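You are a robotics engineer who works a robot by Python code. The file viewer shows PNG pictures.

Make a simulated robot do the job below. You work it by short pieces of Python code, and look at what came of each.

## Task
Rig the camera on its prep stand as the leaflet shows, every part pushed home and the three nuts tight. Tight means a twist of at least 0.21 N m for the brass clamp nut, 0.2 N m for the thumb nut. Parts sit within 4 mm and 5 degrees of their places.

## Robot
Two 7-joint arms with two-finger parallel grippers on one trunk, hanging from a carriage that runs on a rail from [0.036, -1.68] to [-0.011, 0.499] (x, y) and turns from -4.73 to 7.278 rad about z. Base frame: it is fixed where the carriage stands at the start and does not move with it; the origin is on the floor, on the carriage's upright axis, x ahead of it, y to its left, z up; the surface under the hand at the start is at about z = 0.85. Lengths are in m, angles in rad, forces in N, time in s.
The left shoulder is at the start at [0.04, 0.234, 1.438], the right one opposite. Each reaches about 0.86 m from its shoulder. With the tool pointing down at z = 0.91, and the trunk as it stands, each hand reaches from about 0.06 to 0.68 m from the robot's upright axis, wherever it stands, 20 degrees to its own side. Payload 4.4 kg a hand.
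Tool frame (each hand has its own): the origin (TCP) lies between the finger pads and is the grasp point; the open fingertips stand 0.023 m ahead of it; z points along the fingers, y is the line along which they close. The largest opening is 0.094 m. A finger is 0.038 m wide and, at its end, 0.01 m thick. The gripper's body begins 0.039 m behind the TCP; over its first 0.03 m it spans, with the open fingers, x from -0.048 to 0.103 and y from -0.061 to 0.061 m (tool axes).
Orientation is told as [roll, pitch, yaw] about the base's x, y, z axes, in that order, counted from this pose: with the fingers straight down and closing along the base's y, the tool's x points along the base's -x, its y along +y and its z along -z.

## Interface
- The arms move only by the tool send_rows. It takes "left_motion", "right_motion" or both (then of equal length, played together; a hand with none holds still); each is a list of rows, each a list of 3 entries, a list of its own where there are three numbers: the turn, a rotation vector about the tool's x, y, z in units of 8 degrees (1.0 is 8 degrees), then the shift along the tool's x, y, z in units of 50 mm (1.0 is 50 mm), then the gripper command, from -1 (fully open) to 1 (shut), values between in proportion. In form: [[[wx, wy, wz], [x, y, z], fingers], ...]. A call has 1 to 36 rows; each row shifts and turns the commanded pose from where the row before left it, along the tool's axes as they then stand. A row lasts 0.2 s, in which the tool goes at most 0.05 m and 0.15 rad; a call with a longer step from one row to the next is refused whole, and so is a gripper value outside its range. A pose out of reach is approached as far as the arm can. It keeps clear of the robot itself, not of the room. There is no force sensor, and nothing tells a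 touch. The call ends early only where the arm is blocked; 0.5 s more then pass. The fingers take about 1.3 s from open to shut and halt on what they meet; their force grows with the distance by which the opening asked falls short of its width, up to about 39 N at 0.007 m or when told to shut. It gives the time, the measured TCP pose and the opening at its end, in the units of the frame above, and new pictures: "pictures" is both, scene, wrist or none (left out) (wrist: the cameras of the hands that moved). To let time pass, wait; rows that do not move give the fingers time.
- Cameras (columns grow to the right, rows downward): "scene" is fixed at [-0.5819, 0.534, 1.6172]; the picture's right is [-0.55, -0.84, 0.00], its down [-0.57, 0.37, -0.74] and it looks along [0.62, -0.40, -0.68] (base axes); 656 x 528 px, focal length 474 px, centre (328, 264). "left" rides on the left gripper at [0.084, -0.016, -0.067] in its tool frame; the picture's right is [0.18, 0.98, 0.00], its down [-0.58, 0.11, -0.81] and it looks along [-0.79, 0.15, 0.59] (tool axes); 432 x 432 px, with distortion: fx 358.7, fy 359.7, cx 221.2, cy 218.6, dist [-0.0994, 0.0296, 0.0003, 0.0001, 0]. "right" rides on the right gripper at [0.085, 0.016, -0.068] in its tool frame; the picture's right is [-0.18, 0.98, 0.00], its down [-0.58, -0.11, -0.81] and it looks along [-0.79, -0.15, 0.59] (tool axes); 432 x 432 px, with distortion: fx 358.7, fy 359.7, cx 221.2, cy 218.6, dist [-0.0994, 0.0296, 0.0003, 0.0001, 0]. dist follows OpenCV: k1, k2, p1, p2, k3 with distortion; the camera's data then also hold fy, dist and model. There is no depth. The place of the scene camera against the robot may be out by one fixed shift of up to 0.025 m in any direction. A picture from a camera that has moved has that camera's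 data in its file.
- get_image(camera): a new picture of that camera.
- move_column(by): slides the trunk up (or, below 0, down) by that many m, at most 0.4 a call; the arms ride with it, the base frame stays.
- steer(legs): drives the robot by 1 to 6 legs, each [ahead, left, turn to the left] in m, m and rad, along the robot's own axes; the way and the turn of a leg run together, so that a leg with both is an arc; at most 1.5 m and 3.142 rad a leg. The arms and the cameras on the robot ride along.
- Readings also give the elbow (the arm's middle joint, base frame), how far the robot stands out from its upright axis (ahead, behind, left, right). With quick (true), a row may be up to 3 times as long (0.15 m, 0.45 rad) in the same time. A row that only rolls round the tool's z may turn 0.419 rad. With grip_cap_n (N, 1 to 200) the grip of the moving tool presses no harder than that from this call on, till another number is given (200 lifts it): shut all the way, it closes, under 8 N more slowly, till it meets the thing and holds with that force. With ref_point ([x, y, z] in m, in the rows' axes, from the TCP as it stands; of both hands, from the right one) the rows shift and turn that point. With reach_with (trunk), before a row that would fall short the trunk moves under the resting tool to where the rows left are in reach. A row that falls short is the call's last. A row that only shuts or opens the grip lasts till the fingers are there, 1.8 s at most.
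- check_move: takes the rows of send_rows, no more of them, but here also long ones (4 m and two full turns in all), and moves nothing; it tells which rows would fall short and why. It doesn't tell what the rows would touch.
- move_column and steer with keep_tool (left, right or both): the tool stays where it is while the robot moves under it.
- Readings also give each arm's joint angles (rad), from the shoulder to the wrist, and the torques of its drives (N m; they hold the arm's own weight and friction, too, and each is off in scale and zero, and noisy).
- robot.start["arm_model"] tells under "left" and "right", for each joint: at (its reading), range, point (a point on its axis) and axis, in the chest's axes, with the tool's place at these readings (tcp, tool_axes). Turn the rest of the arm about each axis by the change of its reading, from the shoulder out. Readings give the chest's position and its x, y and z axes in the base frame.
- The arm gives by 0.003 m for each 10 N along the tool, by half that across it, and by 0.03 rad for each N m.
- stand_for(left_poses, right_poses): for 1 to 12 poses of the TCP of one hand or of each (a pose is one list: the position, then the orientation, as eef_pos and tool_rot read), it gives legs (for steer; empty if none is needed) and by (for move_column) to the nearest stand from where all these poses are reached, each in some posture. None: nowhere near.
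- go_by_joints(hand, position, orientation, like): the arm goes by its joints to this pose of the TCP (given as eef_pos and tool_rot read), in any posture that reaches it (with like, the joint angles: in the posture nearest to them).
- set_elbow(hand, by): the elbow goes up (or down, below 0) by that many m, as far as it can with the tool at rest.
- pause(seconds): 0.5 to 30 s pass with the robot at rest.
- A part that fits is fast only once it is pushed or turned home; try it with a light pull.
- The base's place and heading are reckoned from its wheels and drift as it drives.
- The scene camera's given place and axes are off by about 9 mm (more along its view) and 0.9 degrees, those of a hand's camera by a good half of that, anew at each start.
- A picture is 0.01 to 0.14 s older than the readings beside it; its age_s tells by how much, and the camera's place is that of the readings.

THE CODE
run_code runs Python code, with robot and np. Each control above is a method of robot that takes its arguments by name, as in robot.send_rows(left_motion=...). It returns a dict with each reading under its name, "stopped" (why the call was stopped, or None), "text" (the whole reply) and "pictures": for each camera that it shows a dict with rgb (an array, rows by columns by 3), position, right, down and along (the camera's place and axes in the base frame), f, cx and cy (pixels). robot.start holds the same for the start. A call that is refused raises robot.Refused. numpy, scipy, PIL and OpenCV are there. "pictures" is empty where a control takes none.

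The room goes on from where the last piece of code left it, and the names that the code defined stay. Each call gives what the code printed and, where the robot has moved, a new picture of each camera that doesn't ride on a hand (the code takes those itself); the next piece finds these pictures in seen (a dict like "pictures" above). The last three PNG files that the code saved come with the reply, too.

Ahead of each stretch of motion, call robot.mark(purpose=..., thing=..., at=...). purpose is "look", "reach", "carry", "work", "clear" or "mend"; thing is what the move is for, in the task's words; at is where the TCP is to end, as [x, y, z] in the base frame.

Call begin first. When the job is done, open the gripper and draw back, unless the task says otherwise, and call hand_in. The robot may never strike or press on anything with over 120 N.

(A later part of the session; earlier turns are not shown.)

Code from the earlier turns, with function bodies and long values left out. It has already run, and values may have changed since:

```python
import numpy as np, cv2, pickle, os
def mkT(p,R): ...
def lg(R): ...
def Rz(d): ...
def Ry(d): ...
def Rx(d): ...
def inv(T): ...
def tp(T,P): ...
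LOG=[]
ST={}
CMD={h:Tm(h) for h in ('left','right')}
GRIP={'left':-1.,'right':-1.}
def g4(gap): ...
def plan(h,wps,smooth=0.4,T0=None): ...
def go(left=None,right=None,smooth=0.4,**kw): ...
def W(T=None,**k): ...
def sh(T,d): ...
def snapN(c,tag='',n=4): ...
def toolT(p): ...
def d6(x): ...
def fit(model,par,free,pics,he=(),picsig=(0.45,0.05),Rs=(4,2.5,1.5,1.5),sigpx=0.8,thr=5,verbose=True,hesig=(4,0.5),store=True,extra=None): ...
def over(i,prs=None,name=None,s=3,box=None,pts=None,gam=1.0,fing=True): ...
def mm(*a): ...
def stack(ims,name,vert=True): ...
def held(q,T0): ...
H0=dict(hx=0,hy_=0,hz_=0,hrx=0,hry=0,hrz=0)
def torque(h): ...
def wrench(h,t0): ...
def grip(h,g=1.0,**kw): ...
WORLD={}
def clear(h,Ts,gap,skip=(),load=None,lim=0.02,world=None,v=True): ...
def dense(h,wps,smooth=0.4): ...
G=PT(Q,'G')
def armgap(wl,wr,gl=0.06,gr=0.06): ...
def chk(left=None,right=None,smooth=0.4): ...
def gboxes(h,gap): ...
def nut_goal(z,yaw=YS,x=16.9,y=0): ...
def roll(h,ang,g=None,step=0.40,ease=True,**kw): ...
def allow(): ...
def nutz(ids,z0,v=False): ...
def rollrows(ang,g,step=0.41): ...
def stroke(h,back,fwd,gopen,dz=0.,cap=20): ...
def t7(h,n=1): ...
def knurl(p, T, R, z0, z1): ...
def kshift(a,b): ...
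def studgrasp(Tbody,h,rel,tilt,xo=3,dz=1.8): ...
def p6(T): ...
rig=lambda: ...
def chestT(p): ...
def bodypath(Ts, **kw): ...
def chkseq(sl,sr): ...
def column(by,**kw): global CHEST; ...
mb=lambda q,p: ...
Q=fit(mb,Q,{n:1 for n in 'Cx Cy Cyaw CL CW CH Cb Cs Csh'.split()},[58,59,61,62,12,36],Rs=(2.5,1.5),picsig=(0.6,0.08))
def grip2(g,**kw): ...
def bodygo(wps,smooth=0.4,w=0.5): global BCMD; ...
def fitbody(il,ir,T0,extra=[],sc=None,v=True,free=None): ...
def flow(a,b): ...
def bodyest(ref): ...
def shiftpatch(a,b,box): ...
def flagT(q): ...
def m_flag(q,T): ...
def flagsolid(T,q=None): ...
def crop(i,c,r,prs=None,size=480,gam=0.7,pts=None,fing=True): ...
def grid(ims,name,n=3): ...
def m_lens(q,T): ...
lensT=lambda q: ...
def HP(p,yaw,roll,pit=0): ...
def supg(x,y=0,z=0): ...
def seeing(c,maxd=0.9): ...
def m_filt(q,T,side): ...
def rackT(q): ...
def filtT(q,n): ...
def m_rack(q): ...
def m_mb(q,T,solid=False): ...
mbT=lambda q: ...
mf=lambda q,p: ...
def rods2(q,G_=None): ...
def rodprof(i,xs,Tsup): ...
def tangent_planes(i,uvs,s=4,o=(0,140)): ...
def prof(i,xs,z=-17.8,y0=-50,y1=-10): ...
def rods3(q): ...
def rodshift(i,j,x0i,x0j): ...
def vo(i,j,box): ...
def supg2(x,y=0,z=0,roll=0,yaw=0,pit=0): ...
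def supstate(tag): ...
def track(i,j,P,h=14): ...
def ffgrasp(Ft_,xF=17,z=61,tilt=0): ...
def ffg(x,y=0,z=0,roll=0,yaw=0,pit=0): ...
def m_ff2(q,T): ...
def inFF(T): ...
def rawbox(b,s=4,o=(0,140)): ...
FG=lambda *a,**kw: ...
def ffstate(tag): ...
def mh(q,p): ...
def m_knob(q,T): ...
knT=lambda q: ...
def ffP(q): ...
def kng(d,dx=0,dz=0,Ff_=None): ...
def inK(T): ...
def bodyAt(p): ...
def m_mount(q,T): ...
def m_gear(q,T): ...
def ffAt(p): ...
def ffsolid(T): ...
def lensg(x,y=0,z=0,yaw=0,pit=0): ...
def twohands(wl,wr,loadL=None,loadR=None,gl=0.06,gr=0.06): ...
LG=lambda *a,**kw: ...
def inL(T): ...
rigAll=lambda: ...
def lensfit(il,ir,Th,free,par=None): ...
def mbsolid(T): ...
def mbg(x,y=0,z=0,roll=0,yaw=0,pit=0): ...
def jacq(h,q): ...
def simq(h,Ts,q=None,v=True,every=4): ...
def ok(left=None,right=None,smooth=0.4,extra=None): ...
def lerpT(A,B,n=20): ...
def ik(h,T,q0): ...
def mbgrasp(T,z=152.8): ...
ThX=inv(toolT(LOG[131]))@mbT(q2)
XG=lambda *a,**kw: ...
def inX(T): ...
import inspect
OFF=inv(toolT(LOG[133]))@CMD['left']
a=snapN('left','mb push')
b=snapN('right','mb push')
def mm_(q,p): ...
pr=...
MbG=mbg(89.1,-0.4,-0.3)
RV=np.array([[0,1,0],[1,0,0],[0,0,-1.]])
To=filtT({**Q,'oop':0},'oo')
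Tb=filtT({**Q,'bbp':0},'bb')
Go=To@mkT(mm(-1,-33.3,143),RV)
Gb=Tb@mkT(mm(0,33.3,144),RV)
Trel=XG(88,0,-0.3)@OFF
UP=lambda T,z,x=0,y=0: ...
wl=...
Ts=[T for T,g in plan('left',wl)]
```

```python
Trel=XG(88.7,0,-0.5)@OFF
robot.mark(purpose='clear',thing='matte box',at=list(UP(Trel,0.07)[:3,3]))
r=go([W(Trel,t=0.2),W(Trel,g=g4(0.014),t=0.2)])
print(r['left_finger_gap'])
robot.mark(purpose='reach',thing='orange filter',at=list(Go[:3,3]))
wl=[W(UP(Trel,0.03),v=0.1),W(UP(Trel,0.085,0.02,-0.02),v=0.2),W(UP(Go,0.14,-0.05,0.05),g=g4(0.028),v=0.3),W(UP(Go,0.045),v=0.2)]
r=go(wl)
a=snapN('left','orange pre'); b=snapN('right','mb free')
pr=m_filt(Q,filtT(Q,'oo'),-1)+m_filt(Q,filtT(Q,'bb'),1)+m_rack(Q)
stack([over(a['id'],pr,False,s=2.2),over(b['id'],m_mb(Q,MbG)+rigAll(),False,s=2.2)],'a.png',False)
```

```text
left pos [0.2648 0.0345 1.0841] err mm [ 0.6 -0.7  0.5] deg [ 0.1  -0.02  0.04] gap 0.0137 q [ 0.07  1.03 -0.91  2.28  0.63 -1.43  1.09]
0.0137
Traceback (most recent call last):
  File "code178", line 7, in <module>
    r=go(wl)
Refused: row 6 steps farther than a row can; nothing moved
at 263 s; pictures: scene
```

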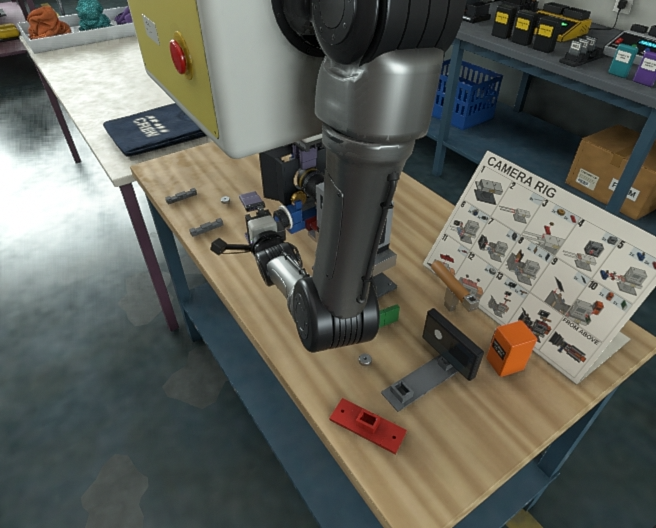

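```python
print(np.round(CMD['left'][:3,3],4),GRIP)
wl=[W(UP(Trel,0.03),v=0.1),W(UP(Trel,0.085,0.02,-0.02),v=0.2),W(UP(Go,0.14,-0.05,0.05),g=g4(0.028),v=0.235),W(UP(Go,0.045),v=0.2)]
r=go(wl)
a=snapN('left','orange pre'); b=snapN('right','mb free')
pr=m_filt(Q,filtT(Q,'oo'),-1)+m_filt(Q,filtT(Q,'bb'),1)+m_rack(Q)
stack([over(a['id'],pr,False,s=2.2),over(b['id'],m_mb(Q,MbG)+rigAll(),False,s=2.2)],'a.png',False)
```

```text
[0.2642 0.0352 1.0836] {'left': 0.7021276595744681, 'right': -1.0}
left pos [ 0.5539 -0.2003  1.0407] err mm [-0.9  1.7  1.4] deg [-0.23  0.05 -0.15] gap 0.0276 q [ 0.51  0.92 -0.72  1.05  1.12 -1.22 -0.02]
at 266 s; pictures: scene, a.png
```

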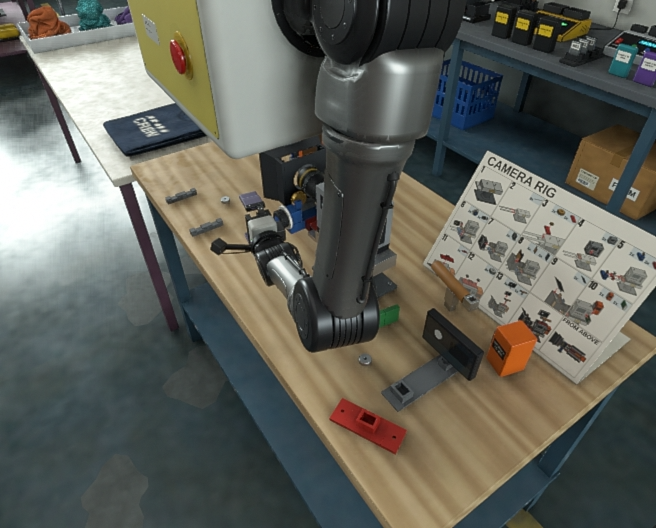

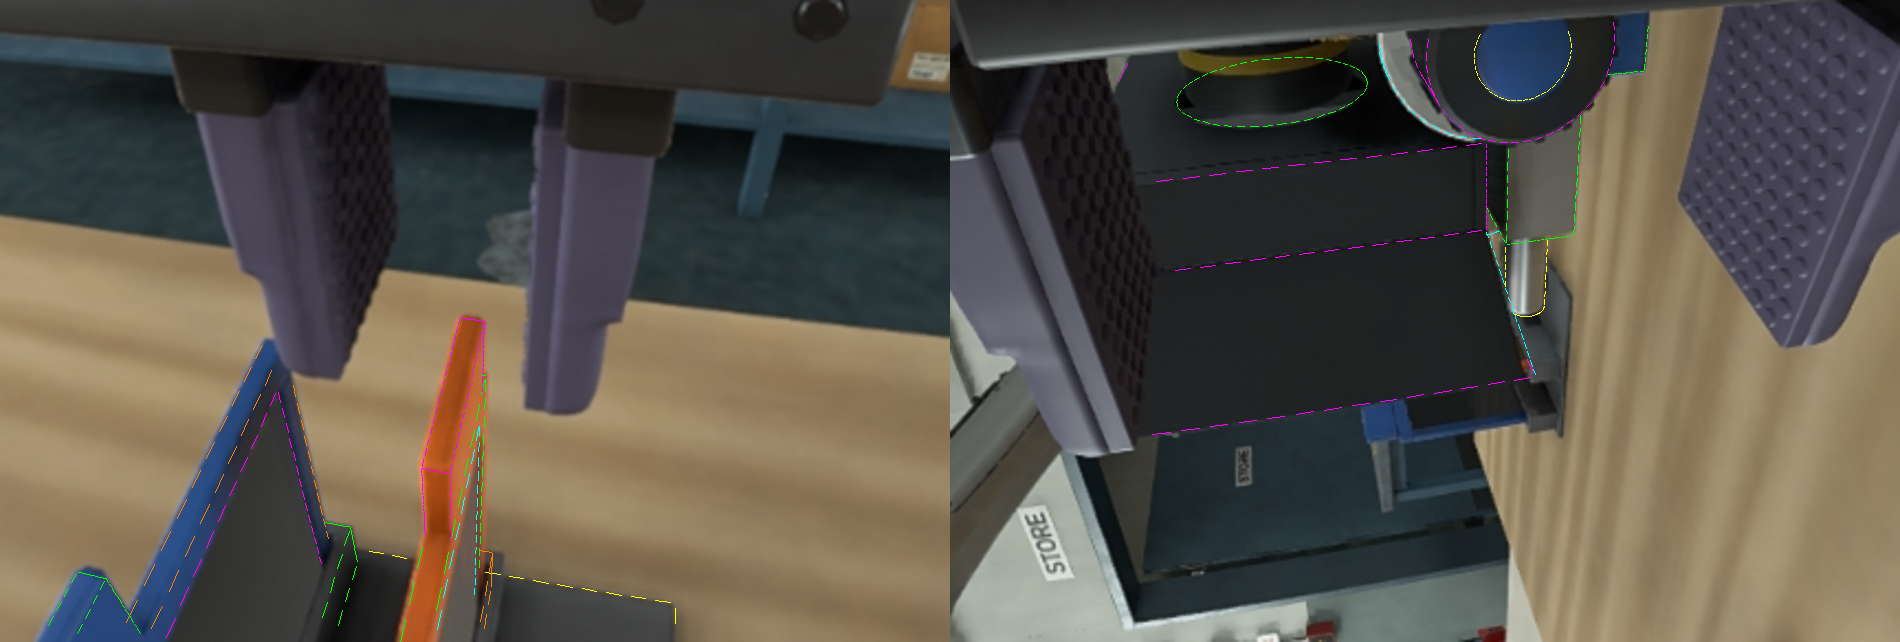

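```python
OFF=inv(toolT(a))@CMD['left']
Go=To@mkT(mm(-0.6,-33.3,143),RV)
r=go([W(Go@OFF,v=0.1)]); r=grip('left',1.0)
a=snapN('left','orange grip'); ioo=a['id']
ThO=inv(toolT(a))@To; print(d6(ThO) if 0 else np.round(ThO[:3,3]*1e3,1))
pr=m_filt(Q,To,-1)+m_rack(Q)
stack([over(a['id'],pr,False,s=2.2),over(a['id'],None,False,s=2.2)],'a.png',False)
```

```text
left pos [ 0.5545 -0.2041  0.9943] err mm [-1.6 -0.4  1.2] deg [ 0.01 -0.    0.15] gap 0.0276 q [ 0.54  0.81 -0.73  0.84  1.09 -1.14 -0.12]
left gap 0.0061
[ 35.2   1.2 142.9]
at 269 s; pictures: scene, a.png
```

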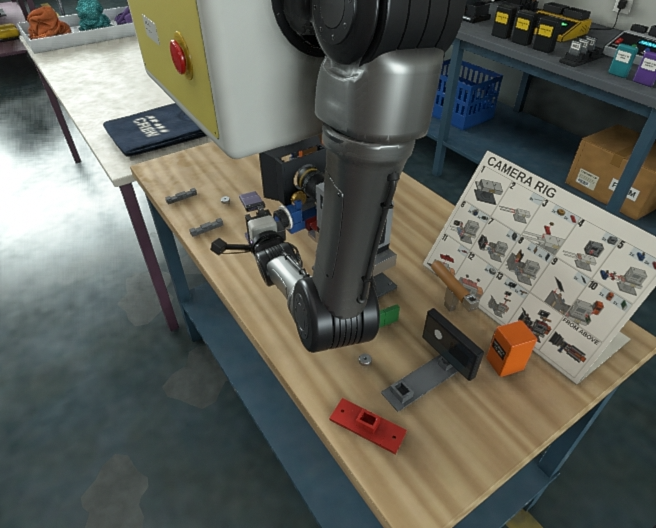

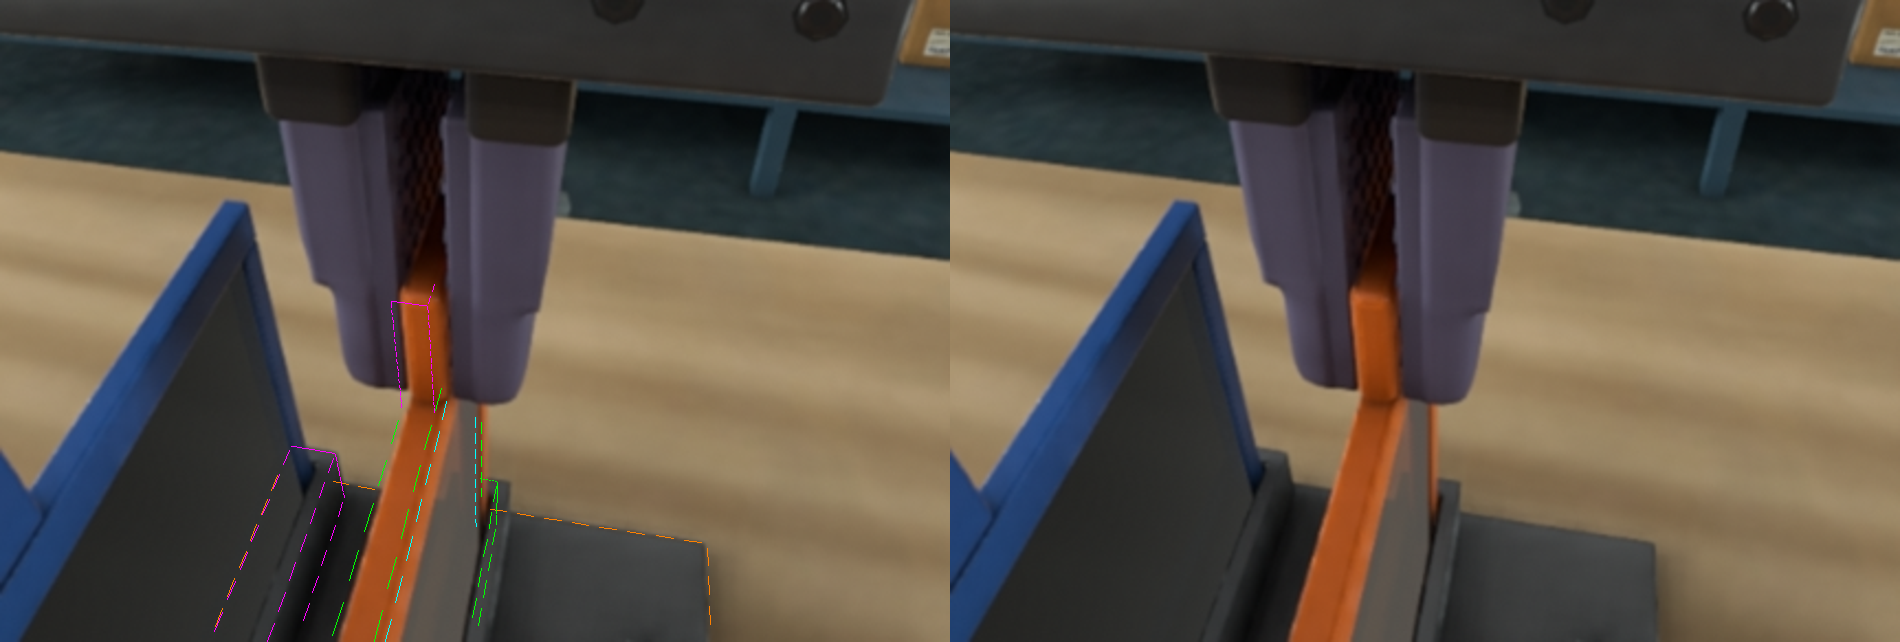

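```python
ThO=inv(toolT(a))@To; ThO[1,3]=0; ThO[:3,:3]=ThO[:3,:3]
print(np.round(np.degrees(lg(ThO[:3,:3]@RV)),2))
def slotF(xs,z,y=0,roll=0,pit=0,yaw=0,x=0): # filter frame with its bottom centre at height z (box frame)
    return MbG@mkT(mm(xs+x,y,z),Rx(roll)@Ry(pit)@Rz(yaw))
FG=lambda *a,**kw: slotF(*a,**kw)@inv(ThO)
T1=CMD['left']
wl=[W(UP(T1,0.035),v=0.1),W(UP(T1,0.13,-0.03,0.0),v=0.2),W(UP(FG(44.5,190),0,0.10,-0.12),v=0.23),W(FG(44.5,185,y=-25),v=0.2),W(FG(44.5,163),v=0.1)]
print(ok(wl,extra=[FG(44.5,100),FG(44.5,40)]))
Ts=[T for T,g in plan('left',wl)]
ldO=[x for x in m_filt(Q,ThO,-1)[:2]]
clear('left',Ts[3:],0.006,lim=0.04,load=ldO,skip=('orange',))
s=simq('left',Ts+[FG(44.5,40)],ST['left_joint angles']); print(ST['trunk travel left (down, up)'])
```

```text
[ 0.18 -0.16  0.24]
(True, 'every row is in reach')
  clear: LOAD/matte 8.6
[[ 0.54  0.82 -0.73  0.86  1.09 -1.15 -0.12  0.  ]
 [ 0.51  1.01 -0.69  1.3   1.13 -1.35  0.13  0.  ]
 [ 0.46  1.19 -0.63  1.91  1.21 -1.56  0.57  0.  ]
 [ 0.43  1.19 -0.65  2.36  1.2  -1.69  1.    0.  ]
 [ 0.33  1.17 -0.71  2.51  1.06 -1.68  1.15  1.44]]
[ 0.15  1.07 -0.84  2.28  0.77 -1.47  1.04  0.01]
[-0.666, 0.104]
at 269 s; pictures: scene
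```

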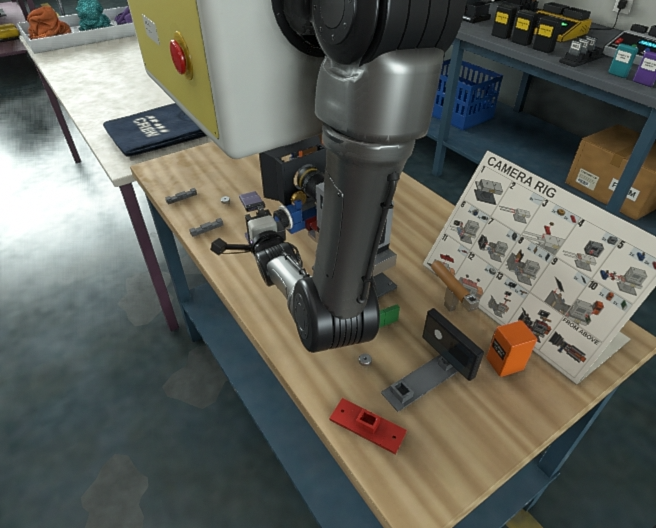

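```python
dz=0.09
D=lambda T:UP(T,-dz)
ThB0=inv(Gb)@Tb
FB0=lambda *a,**kw: slotF(*a,**kw)@inv(ThB0)
seq=[T1]+[D(x) for x in [UP(FG(44.5,190),0,0.10,-0.12),FG(44.5,185,y=-25),FG(44.5,163),FG(44.5,40),FG(44.5,100),UP(Gb,0.1),Gb,UP(Gb,0.1),UP(FB0(31.9,200),0,0.1,-0.1),FB0(31.9,200),FB0(31.9,40)]]
q=np.array(ST['left_joint angles'])
for A,B in zip(seq,seq[1:]):
    for s_ in np.linspace(0,1,8)[1:]:
        q,e=ik('left',lerpT(A,B,s_),q)[:2]
    print(np.round(B[:3,3],3),np.round(q,2),np.round(e,4))
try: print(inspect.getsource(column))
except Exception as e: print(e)
```

```text
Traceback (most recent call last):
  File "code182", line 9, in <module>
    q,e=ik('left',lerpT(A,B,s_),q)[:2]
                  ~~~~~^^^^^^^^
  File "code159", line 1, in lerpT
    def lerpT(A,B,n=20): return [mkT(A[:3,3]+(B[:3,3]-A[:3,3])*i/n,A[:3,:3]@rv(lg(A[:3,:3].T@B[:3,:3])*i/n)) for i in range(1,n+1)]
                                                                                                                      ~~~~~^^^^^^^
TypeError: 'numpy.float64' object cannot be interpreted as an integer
at 269 s; pictures: none, as the robot has not moved
```

```python
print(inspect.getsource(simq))
def simseq(h,seq,q=None,n=12,T0=None):
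    q=np.array(ST[h+'_joint angles'] if q is None else q); A=CMD[h] if T0 is None else T0
    for B in seq:
        worst=0; Ts=lerpT(A,B,n)
        for T in Ts:
            r_=ik(h,T,q); q=r_[0]; worst=max(worst,float(np.max(r_[1])))
        print(np.round(B[:3,3],3),np.round(q,2),round(worst,4)); A=B
    return q
simseq('left',seq[1:])
```

```text
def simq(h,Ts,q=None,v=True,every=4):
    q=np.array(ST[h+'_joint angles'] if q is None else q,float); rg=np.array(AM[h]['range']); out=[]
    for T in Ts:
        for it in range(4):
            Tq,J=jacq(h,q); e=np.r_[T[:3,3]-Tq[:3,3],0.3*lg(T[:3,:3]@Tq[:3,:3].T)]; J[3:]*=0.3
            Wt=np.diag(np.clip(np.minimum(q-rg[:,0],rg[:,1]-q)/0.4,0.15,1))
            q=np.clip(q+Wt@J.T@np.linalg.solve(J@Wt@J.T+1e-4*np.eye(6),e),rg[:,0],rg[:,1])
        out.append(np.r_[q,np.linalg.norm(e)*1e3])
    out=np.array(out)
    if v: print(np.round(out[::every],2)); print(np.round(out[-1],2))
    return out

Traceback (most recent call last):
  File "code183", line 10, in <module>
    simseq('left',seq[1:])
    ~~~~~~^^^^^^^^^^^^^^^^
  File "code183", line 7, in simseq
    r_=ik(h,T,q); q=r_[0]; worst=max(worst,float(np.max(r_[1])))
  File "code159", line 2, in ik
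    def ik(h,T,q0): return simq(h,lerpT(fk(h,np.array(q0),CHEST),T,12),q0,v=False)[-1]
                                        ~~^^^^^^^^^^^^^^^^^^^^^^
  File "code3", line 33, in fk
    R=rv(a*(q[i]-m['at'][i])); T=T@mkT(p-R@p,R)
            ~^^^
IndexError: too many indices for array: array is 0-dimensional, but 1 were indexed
at 269 s; pictures: none, as the robot has not moved
```

```python
def simseq(h,seq,q=None,n=12,T0=None):
    q=np.array(ST[h+'_joint angles'] if q is None else q); A=CMD[h] if T0 is None else T0
    for B in seq:
        o=simq(h,lerpT(A,B,n),q,v=False); q=o[-1,:7]
        print(np.round(B[:3,3],3),np.round(q,2),'err',round(o[:,7].max(),2)); A=B
    return q
simseq('left',seq[1:])
```

```text
[ 0.383 -0.121  1.174] [ 0.37  1.13 -0.68  1.98  1.09 -1.51  0.68] err 0.0
[ 0.284 -0.026  1.169] [ 0.25  1.07 -0.76  2.33  0.91 -1.6   1.04] err 0.0
[ 0.283 -0.001  1.147] [ 0.17  1.09 -0.79  2.35  0.83 -1.54  1.06] err 0.0
[ 0.283 -0.001  1.024] [ 0.09  0.95 -0.9   2.04  0.64 -1.32  0.95] err 0.0
[ 0.283 -0.001  1.084] [ 0.12  1.03 -0.85  2.2   0.72 -1.42  1.01] err 0.0
[ 0.603 -0.135  1.005] [ 0.37  1.01 -0.75  1.02  1.24 -1.06 -0.12] err 0.0
[ 0.603 -0.135  0.905] [ 0.57  0.65 -0.74  0.27  1.27 -0.89 -0.58] err 0.24
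[ 0.603 -0.135  1.005] [ 0.37  1.01 -0.75  1.02  1.24 -1.06 -0.12] err 0.01
[ 0.37  -0.032  1.185] [ 0.21  1.35 -0.71  2.27  1.08 -1.34  0.88] err 0.0
[0.27  0.068 1.185] [ 0.11  1.2  -0.84  2.51  0.77 -1.56  1.24] err 40.16
[0.27  0.068 1.025] [-0.01  1.01 -0.98  2.17  0.5  -1.28  1.1 ] err 25.68
at 269 s; pictures: none, as the robot has not moved
```

```python
D=lambda T,dz:UP(T,-dz)
q=simseq('left',[D(x,.05) for x in [UP(FG(44.5,180),0,0.10,-0.14),FG(44.5,172,y=-60),FG(44.5,162),FG(44.5,40),FG(44.5,100),UP(Gb,0.1),Gb]])
print()
q=simseq('left',[D(x,.10) for x in [UP(FB0(31.9,170),0,0.1,-0.2),FB0(31.9,168,y=-125),FB0(31.9,163),FB0(31.9,40)]],q=q,T0=D(Gb,.05))
```

```text
[ 0.383 -0.141  1.204] [ 0.45  1.12 -0.66  1.97  1.13 -1.59  0.67] err 0.0
[ 0.285 -0.061  1.196] [ 0.37  1.04 -0.74  2.29  1.   -1.67  1.  ] err 0.0
[ 0.283 -0.001  1.186] [ 0.23  1.13 -0.76  2.43  0.92 -1.6   1.1 ] err 0.0
[ 0.283 -0.001  1.064] [ 0.11  1.01 -0.88  2.15  0.69 -1.39  0.99] err 0.0
[ 0.283 -0.001  1.124] [ 0.16  1.07 -0.82  2.3   0.78 -1.49  1.04] err 0.0
[ 0.603 -0.135  1.045] [ 0.35  1.1  -0.72  1.16  1.25 -1.12 -0.05] err 0.0
[ 0.603 -0.135  0.945] [ 0.43  0.85 -0.75  0.73  1.23 -0.98 -0.29] err 0.0

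[ 0.37  -0.132  1.145] [ 0.41  1.07 -0.76  1.92  1.04 -1.47  0.68] err 0.0
[ 0.272 -0.057  1.143] [ 0.33  0.99 -0.84  2.21  0.88 -1.58  1.  ] err 0.0
[0.27  0.068 1.138] [ 0.06  1.15 -0.91  2.49  0.66 -1.48  1.2 ] err 0.0
[0.27  0.068 1.015] [-0.01  1.   -1.    2.14  0.49 -1.26  1.1 ] err 0.0
at 269 s; pictures: none, as the robot has not moved
```

```python
robot.mark(purpose='carry',thing='orange filter',at=list(FG(44.5,41)[:3,3]))
r=column(0.05)
T1=CMD['left']; print(np.round(T1[:3,3],4),np.round(CMD['right'][:3,3],4))
wl=[W(UP(T1,0.09,-0.04,0.0),v=0.2),W(UP(FG(44.5,180),0,0.08,-0.15),v=0.23),W(FG(44.5,176,y=-50),v=0.2),W(FG(44.5,162),v=0.1)]
o=ok(wl); print(o)
Ts=[T for T,g in plan('left',wl)]
c=clear('left',Ts,0.006,lim=0.04,load=ldO,skip=('orange',))
if o[0] and min(x[0] for x in c)>5:
    r=go(wl); a=snapN('left','orange stage'); b=snapN('right','orange stage')
    T=toolT(a)@ThO; X=inv(MbG)@T; print(np.round(X[:3,3]*1e3,2),np.round(np.degrees(lg(X[:3,:3])),2))
    pr=m_filt(Q,T,-1)+m_mb(Q,MbG)
    stack([over(a['id'],pr,False,s=2.2),over(b['id'],pr,False,s=2.2)],'a.png',False)
```

```text
hands rose 0.049100000000000144 chest 0.050000000000000044 travel 0.049999999999999996 None
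left pos [ 0.5536 -0.2045  1.0436] err mm [-2.5 -0.8  0.5] deg [-0.1  -0.12  0.15] gap 0.0061 q [ 0.55  0.82 -0.77  0.84  1.11 -1.13 -0.11]
right pos [0.2157 0.2029 1.0495] err mm [ 0.7 -2.1 -0.5] deg [ 0.01 -0.29 -0.17] gap 0.094 q [-0.13  0.04 -1.32  1.24 -0.25  0.41  1.69]
[ 0.5561 -0.2037  1.0431] [0.215 0.205 1.05 ]
(True, 'every row is in reach')
  clear: LOAD/matte 7.9, LOAD/filters 35.4
left pos [0.2821 0.0004 1.2383] err mm [-1.2  1.2  2.4] deg [-0.04  0.    0.22] gap 0.0061 q [ 0.26  1.14 -0.8   2.44  0.92 -1.59  1.12]
[ 43.29   0.88 163.79] [-0.05 -0.02  0.2 ]
at 274 s; pictures: scene, a.png
```

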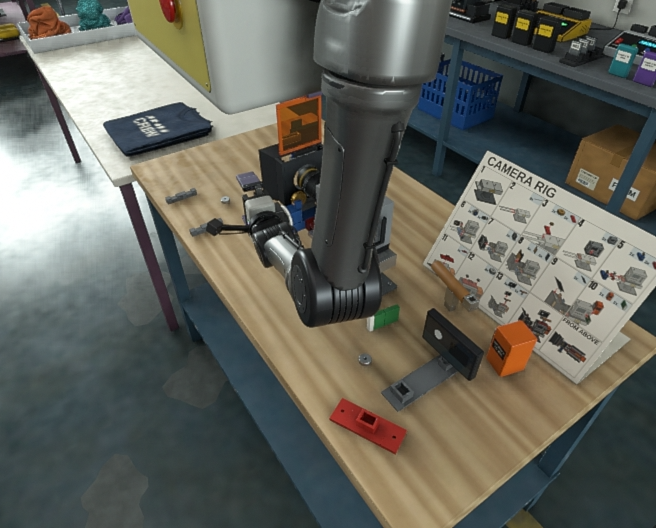

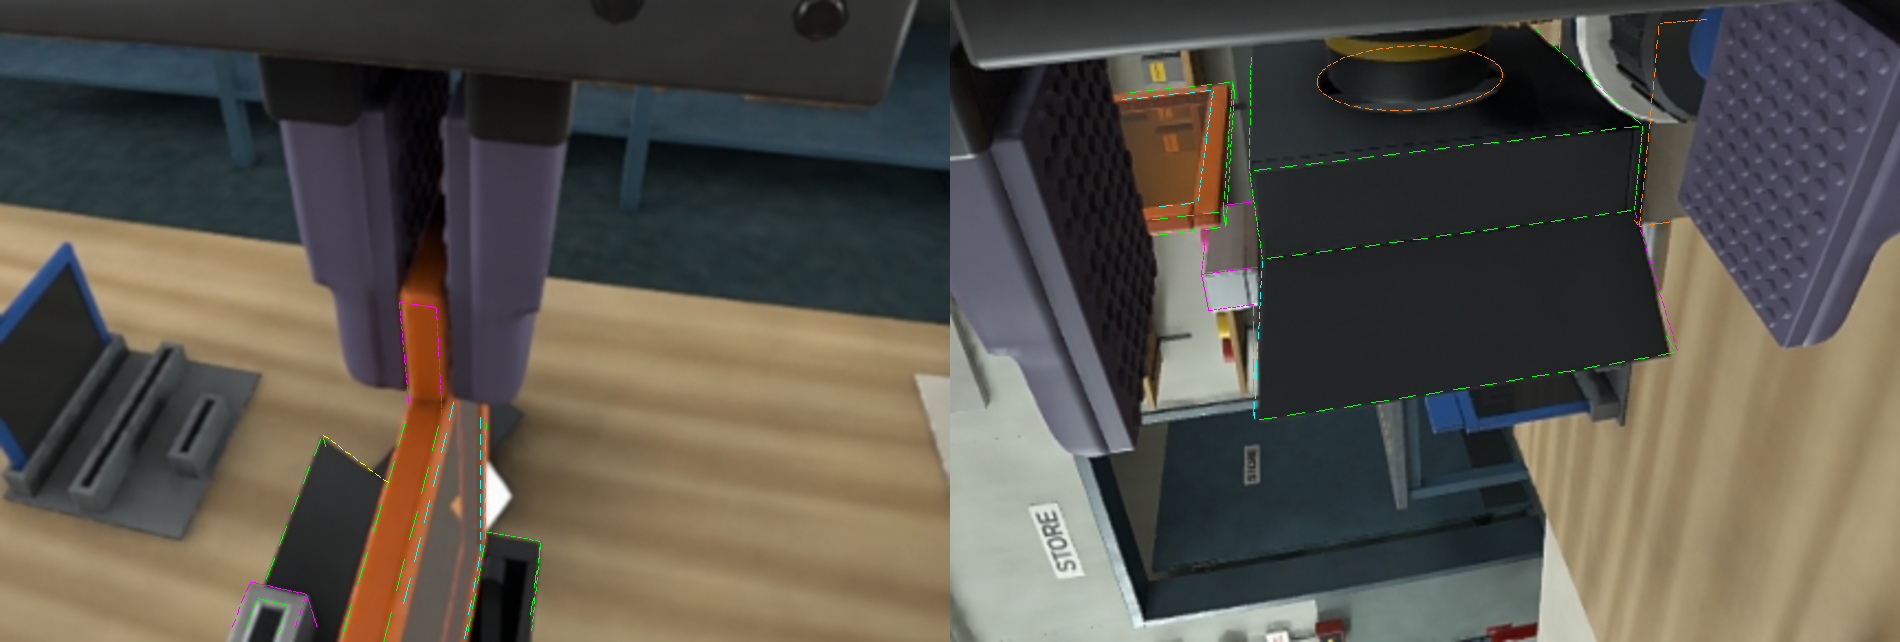

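```python
ia,ib=a['id'],b['id']
print({n:round(Q[n],2) for n in ['it','iw','iH','ib','iy0','iy1','iT']})
def mm_(q,p):
    qq={**Q,**{n:q[n] for n in ['it','iw','iH','ib','iy0','iy1','iT']}}
    T=p['all'][ia]@held(q,ThO) if p['id'] in (ia,ib) else p['Tt']@held(q,ThO)
    return m_filt(qq,T,-1)+(m_mb(Q,MbG) if p['id'] in (ia,ib) else [])
q=fit(mm_,{**H0,**{n:Q[n] for n in ['it','iw','iH','ib','iy0','iy1','iT']},'it':6},dict(hx=1,hy_=0.5,hz_=1,hrx=0.5,hry=0.7,hrz=0.5,it=0.5,iw=1,iH=1,ib=1,iy0=1,iT=1),[ia,ib],Rs=(3,2,1.5),picsig=(0.7,0.08))
T=toolT(LOG[ia])@held(q,ThO); X=inv(MbG)@T; print(np.round(X[:3,3]*1e3,2),np.round(np.degrees(lg(X[:3,:3])),2))
qq={**Q,**q}; pr=m_filt(qq,T,-1)+m_mb(Q,MbG)
c=tp(MbG,mm(44,-50,154))
grid([crop(ia,c,0.04,pr,size=640),crop(ia,c,0.04,None,size=640,gam=0.45),crop(ib,tp(MbG,mm(44,20,165)),0.05,pr,size=640),crop(ib,tp(MbG,mm(44,20,165)),0.05,None,size=640)],'a.png',2)
```

```text
{'it': 5.19, 'iw': 113.13, 'iH': 117.83, 'ib': 7.81, 'iy0': 15.02, 'iy1': 51.6, 'iT': 141.87}
hx=-0.35(0.24) hy_=0.01(0.41) hz_=1.38(0.46) hrx=0.04(0.19) hry=-0.07(0.12) hrz=0.29(0.22) it=5.94(0.14) iw=112.84(0.86) iH=117.66(0.82) ib=7.50(0.22) iy0=15.18(0.71) iT=142.18(0.69)
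 pic 144 n 170 med 0.34 dpose mm [ 0.03 -0.08  0.82] deg [-0.01  0.01 -0.01]
 pic 145 n 329 med 0.34 dpose mm [-0.57 -0.17  0.29] deg [-0.02 -0.01 -0.01]
[ 42.94   0.79 165.99] [-0.02 -0.08  0.48]
at 274 s; pictures: a.png
```

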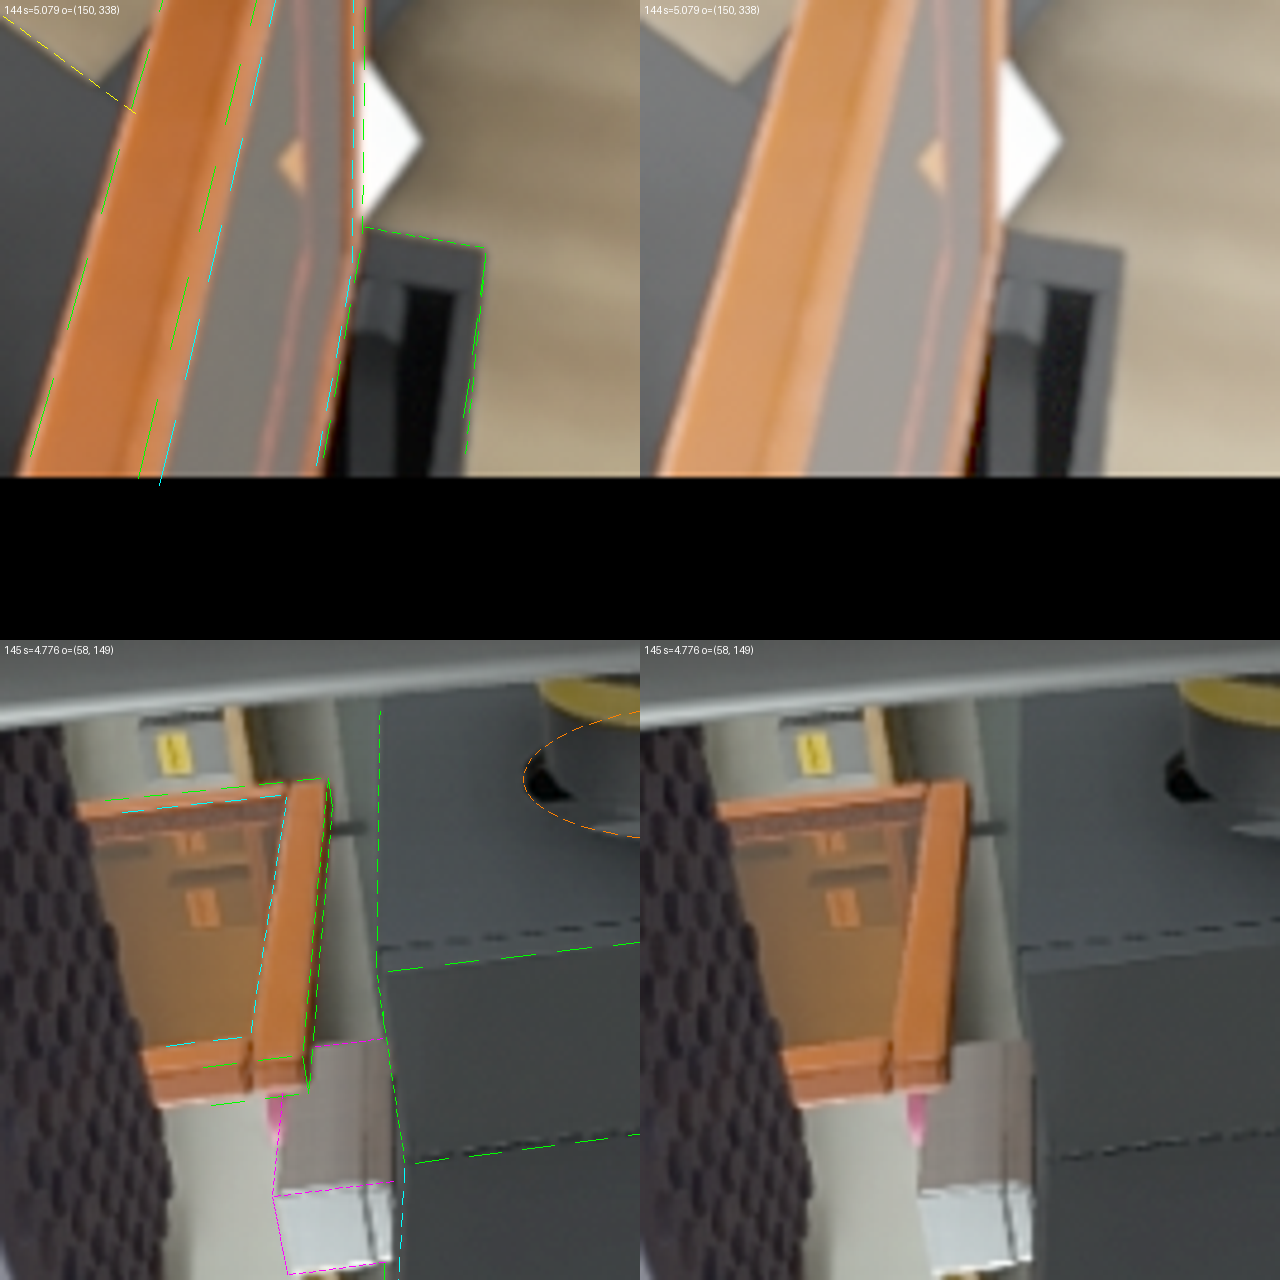

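```python
for n in ['it','iw','iH','ib','iy0','iy1','iT']: Q[n]=q[n]
ThO=held(q,ThO)
def inF(T):
    X=inv(MbG)@T; return np.round(X[:3,3]*1e3,2),np.round(np.degrees(lg(X[:3,:3])),2)
OFF=inv(toolT(LOG[ia]))@CMD['left']; t0L=torque('left')
r=go([W(FG(44.5,160)@OFF,v=0.03),W(FG(44.5,141)@OFF,v=0.03)])
a=snapN('left','orange dip'); b=snapN('right','orange dip')
T=toolT(a)@ThO; print(inF(T),wrench('left',t0L))
pr=m_filt(Q,T,-1)+m_mb(Q,MbG)
stack([over(a['id'],pr,False,s=2.2),over(b['id'],pr,False,s=2.2)],'a.png',False)
```

```text
left pos [ 0.2842 -0.0032  1.2234] err mm [-0.6 -1.6 12.5] deg [-1.09 -0.15  0.07] gap 0.0061 q [ 0.23  1.13 -0.81  2.41  0.87 -1.55  1.1 ]
(array([ 44.79,  -4.75, 149.91]), array([-1.03, -0.09, -0.08])) [ -0.05  -2.24 -28.44   0.18   0.11   0.01]
at 275 s; pictures: scene, a.png
```

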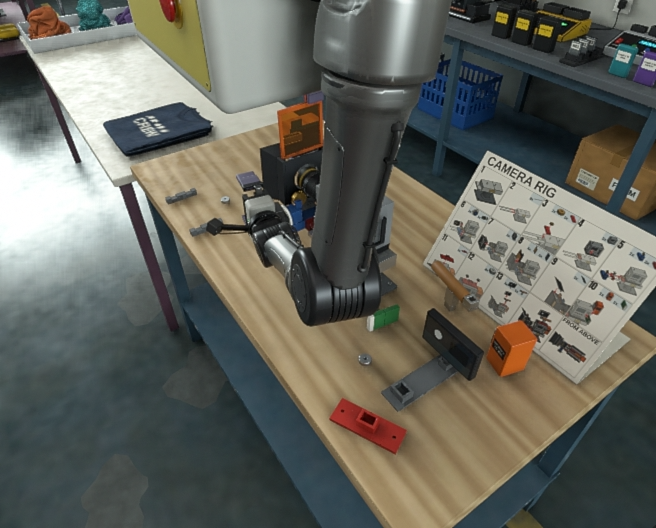

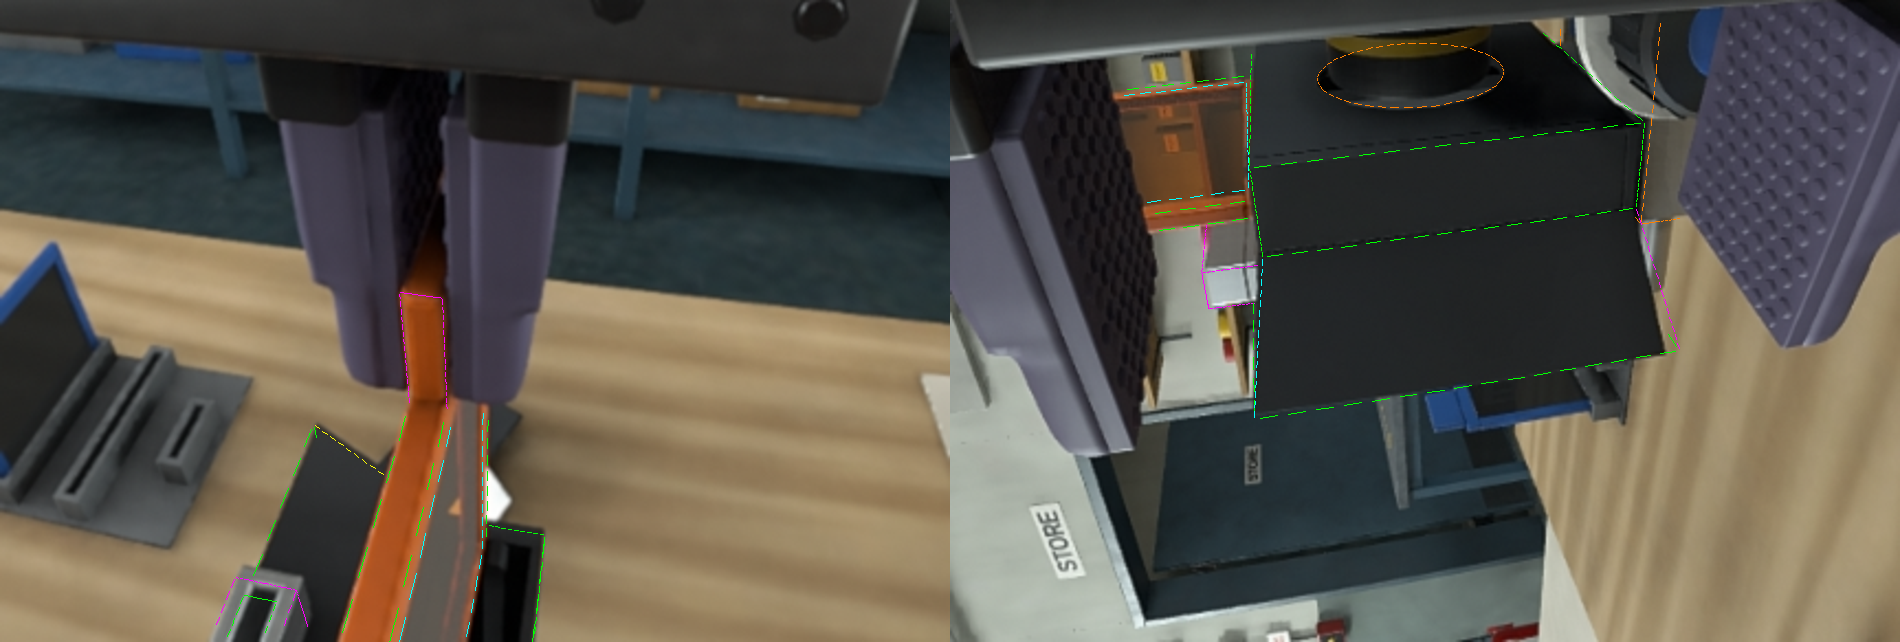

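```python
robot.mark(purpose='mend',thing='orange filter',at=list(FG(44.5,41)[:3,3]))
wl=[W(FG(44.5,155,y=0.5,roll=0.5)@OFF,v=0.04),W(FG(44.5,159.5,y=3,roll=3)@OFF,v=0.03),W(FG(44.5,152.5,y=3,roll=3)@OFF,v=0.025),W(FG(44.5,152.3,y=-2,roll=3)@OFF,v=0.02),W(FG(44.5,147,y=-2,roll=2)@OFF,v=0.02)]
r=go(wl,smooth=0.2)
a=snapN('left','orange dip2'); b=snapN('right','orange dip2')
T=toolT(a)@ThO; print(inF(T),wrench('left',t0L))
pr=m_filt(Q,T,-1)+m_mb(Q,MbG)
stack([over(a['id'],pr,False,s=2.2),over(b['id'],pr,False,s=2.2)],'a.png',False)
```

```text
left pos [ 0.2809 -0.0085  1.2172] err mm [-4.  -0.1  1.7] deg [-0.    0.09 -0.04] gap 0.0061 q [ 0.26  1.11 -0.82  2.36  0.92 -1.58  1.06]
(array([ 42.5 ,  -2.21, 145.81]), array([ 2.1 ,  0.05, -0.21])) [-1.47 -1.38  1.66 -0.06 -0.22  0.06]
at 277 s; pictures: scene, a.png
```

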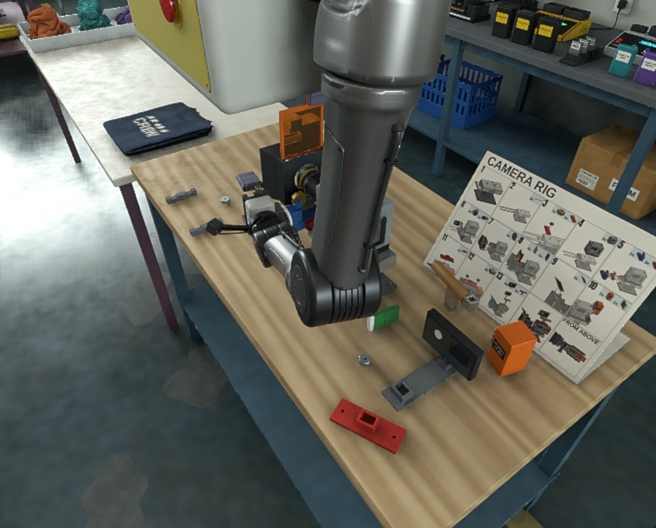

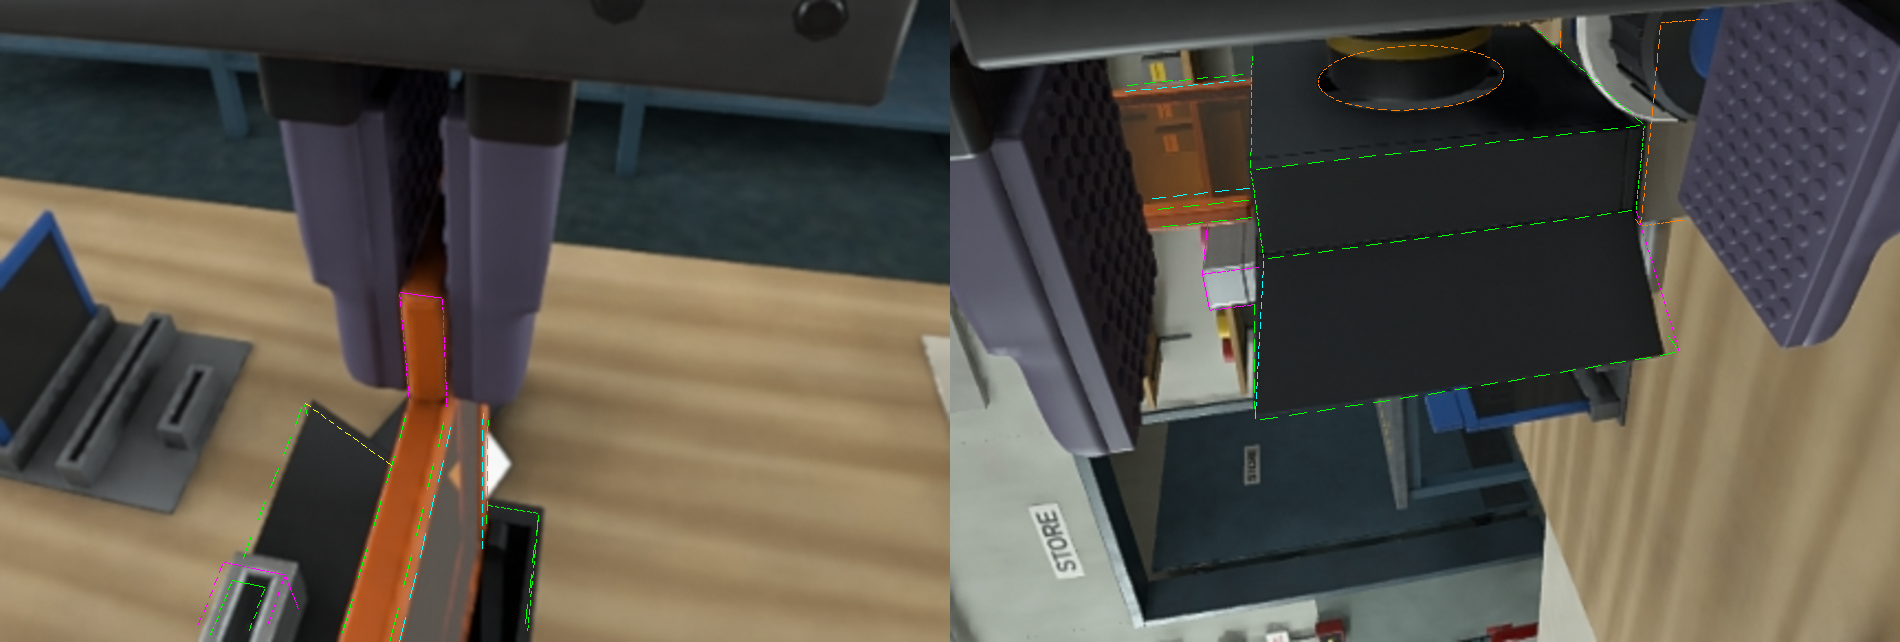

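```python
robot.mark(purpose='carry',thing='orange filter',at=list(FG(44.5,41)[:3,3]))
wl=[W(FG(44.5,136,y=0.3,roll=0)@OFF,v=0.04),W(FG(44.5,46,y=0.5)@OFF,v=0.08)]
r=go(wl)
a=snapN('left','orange down'); b=snapN('right','orange down')
T=toolT(a)@ThO; print(inF(T),wrench('left',t0L))
pr=m_filt(Q,T,-1)+m_mb(Q,MbG)
stack([over(a['id'],pr,False,s=2.2),over(b['id'],pr,False,s=2.2)],'a.png',False)
```

```text
left pos [ 0.2834 -0.0017  1.1172] err mm [-1.4 -0.6  1.3] deg [ 0.16 -0.01  0.02] gap 0.0061 q [ 0.14  1.02 -0.9   2.15  0.7  -1.38  1.  ]
(array([44.09, -0.46, 44.87]), array([ 0.19,  0.  , -0.19])) [-2.18  2.96  2.18 -0.67 -0.48  0.02]
at 280 s; pictures: scene, a.png
```

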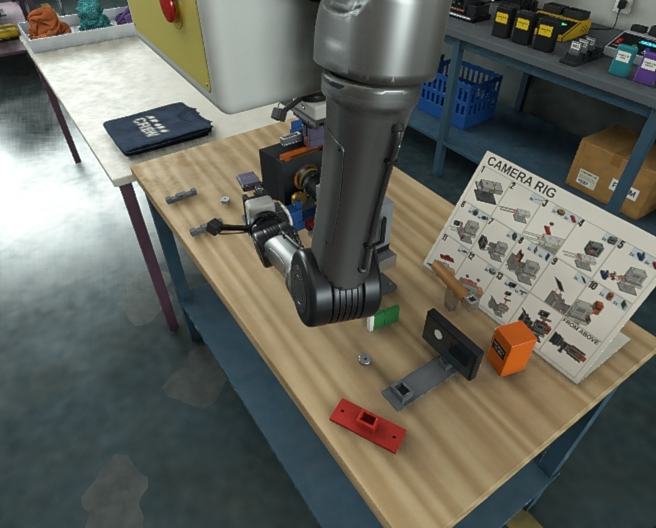

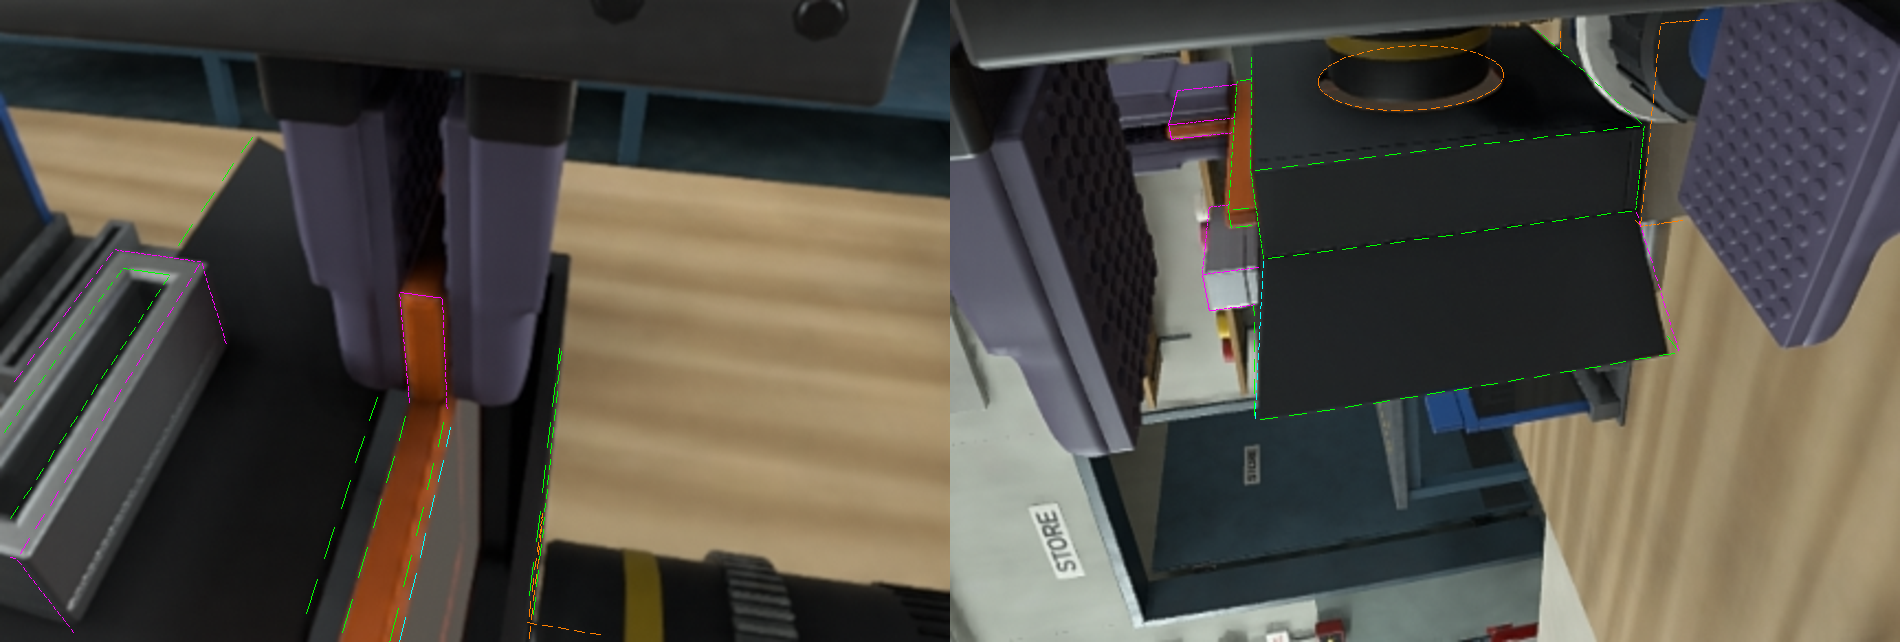

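```python
t0L=torque('left')
robot.mark(purpose='work',thing='orange filter',at=list(FG(44.5,41)[:3,3]))
r=go([W(FG(44.5,37.5,y=0.5)@OFF,v=0.02)])
a=snapN('left','orange push'); b=snapN('right','orange push')
T=toolT(a)@ThO; print(inF(T),wrench('left',t0L))
pr=m_filt(Q,T,-1)+m_mb(Q,MbG)
stack([crop(b['id'],tp(MbG,mm(44,20,160)),0.045,pr,size=800),over(a['id'],pr,False,s=1.85)],'a.png',False)
```

```text
left pos [ 0.2848 -0.0009  1.1127] err mm [0.  0.2 5.3] deg [ 0.28  0.11 -0.04] gap 0.0061 q [ 0.13  1.01 -0.91  2.14  0.7  -1.37  0.99]
(array([45.09,  0.56, 39.5 ]), array([ 0.36,  0.09, -0.23])) [ 0.09  0.14 -4.48 -0.18  0.02  0.05]
at 281 s; pictures: scene, a.png
```

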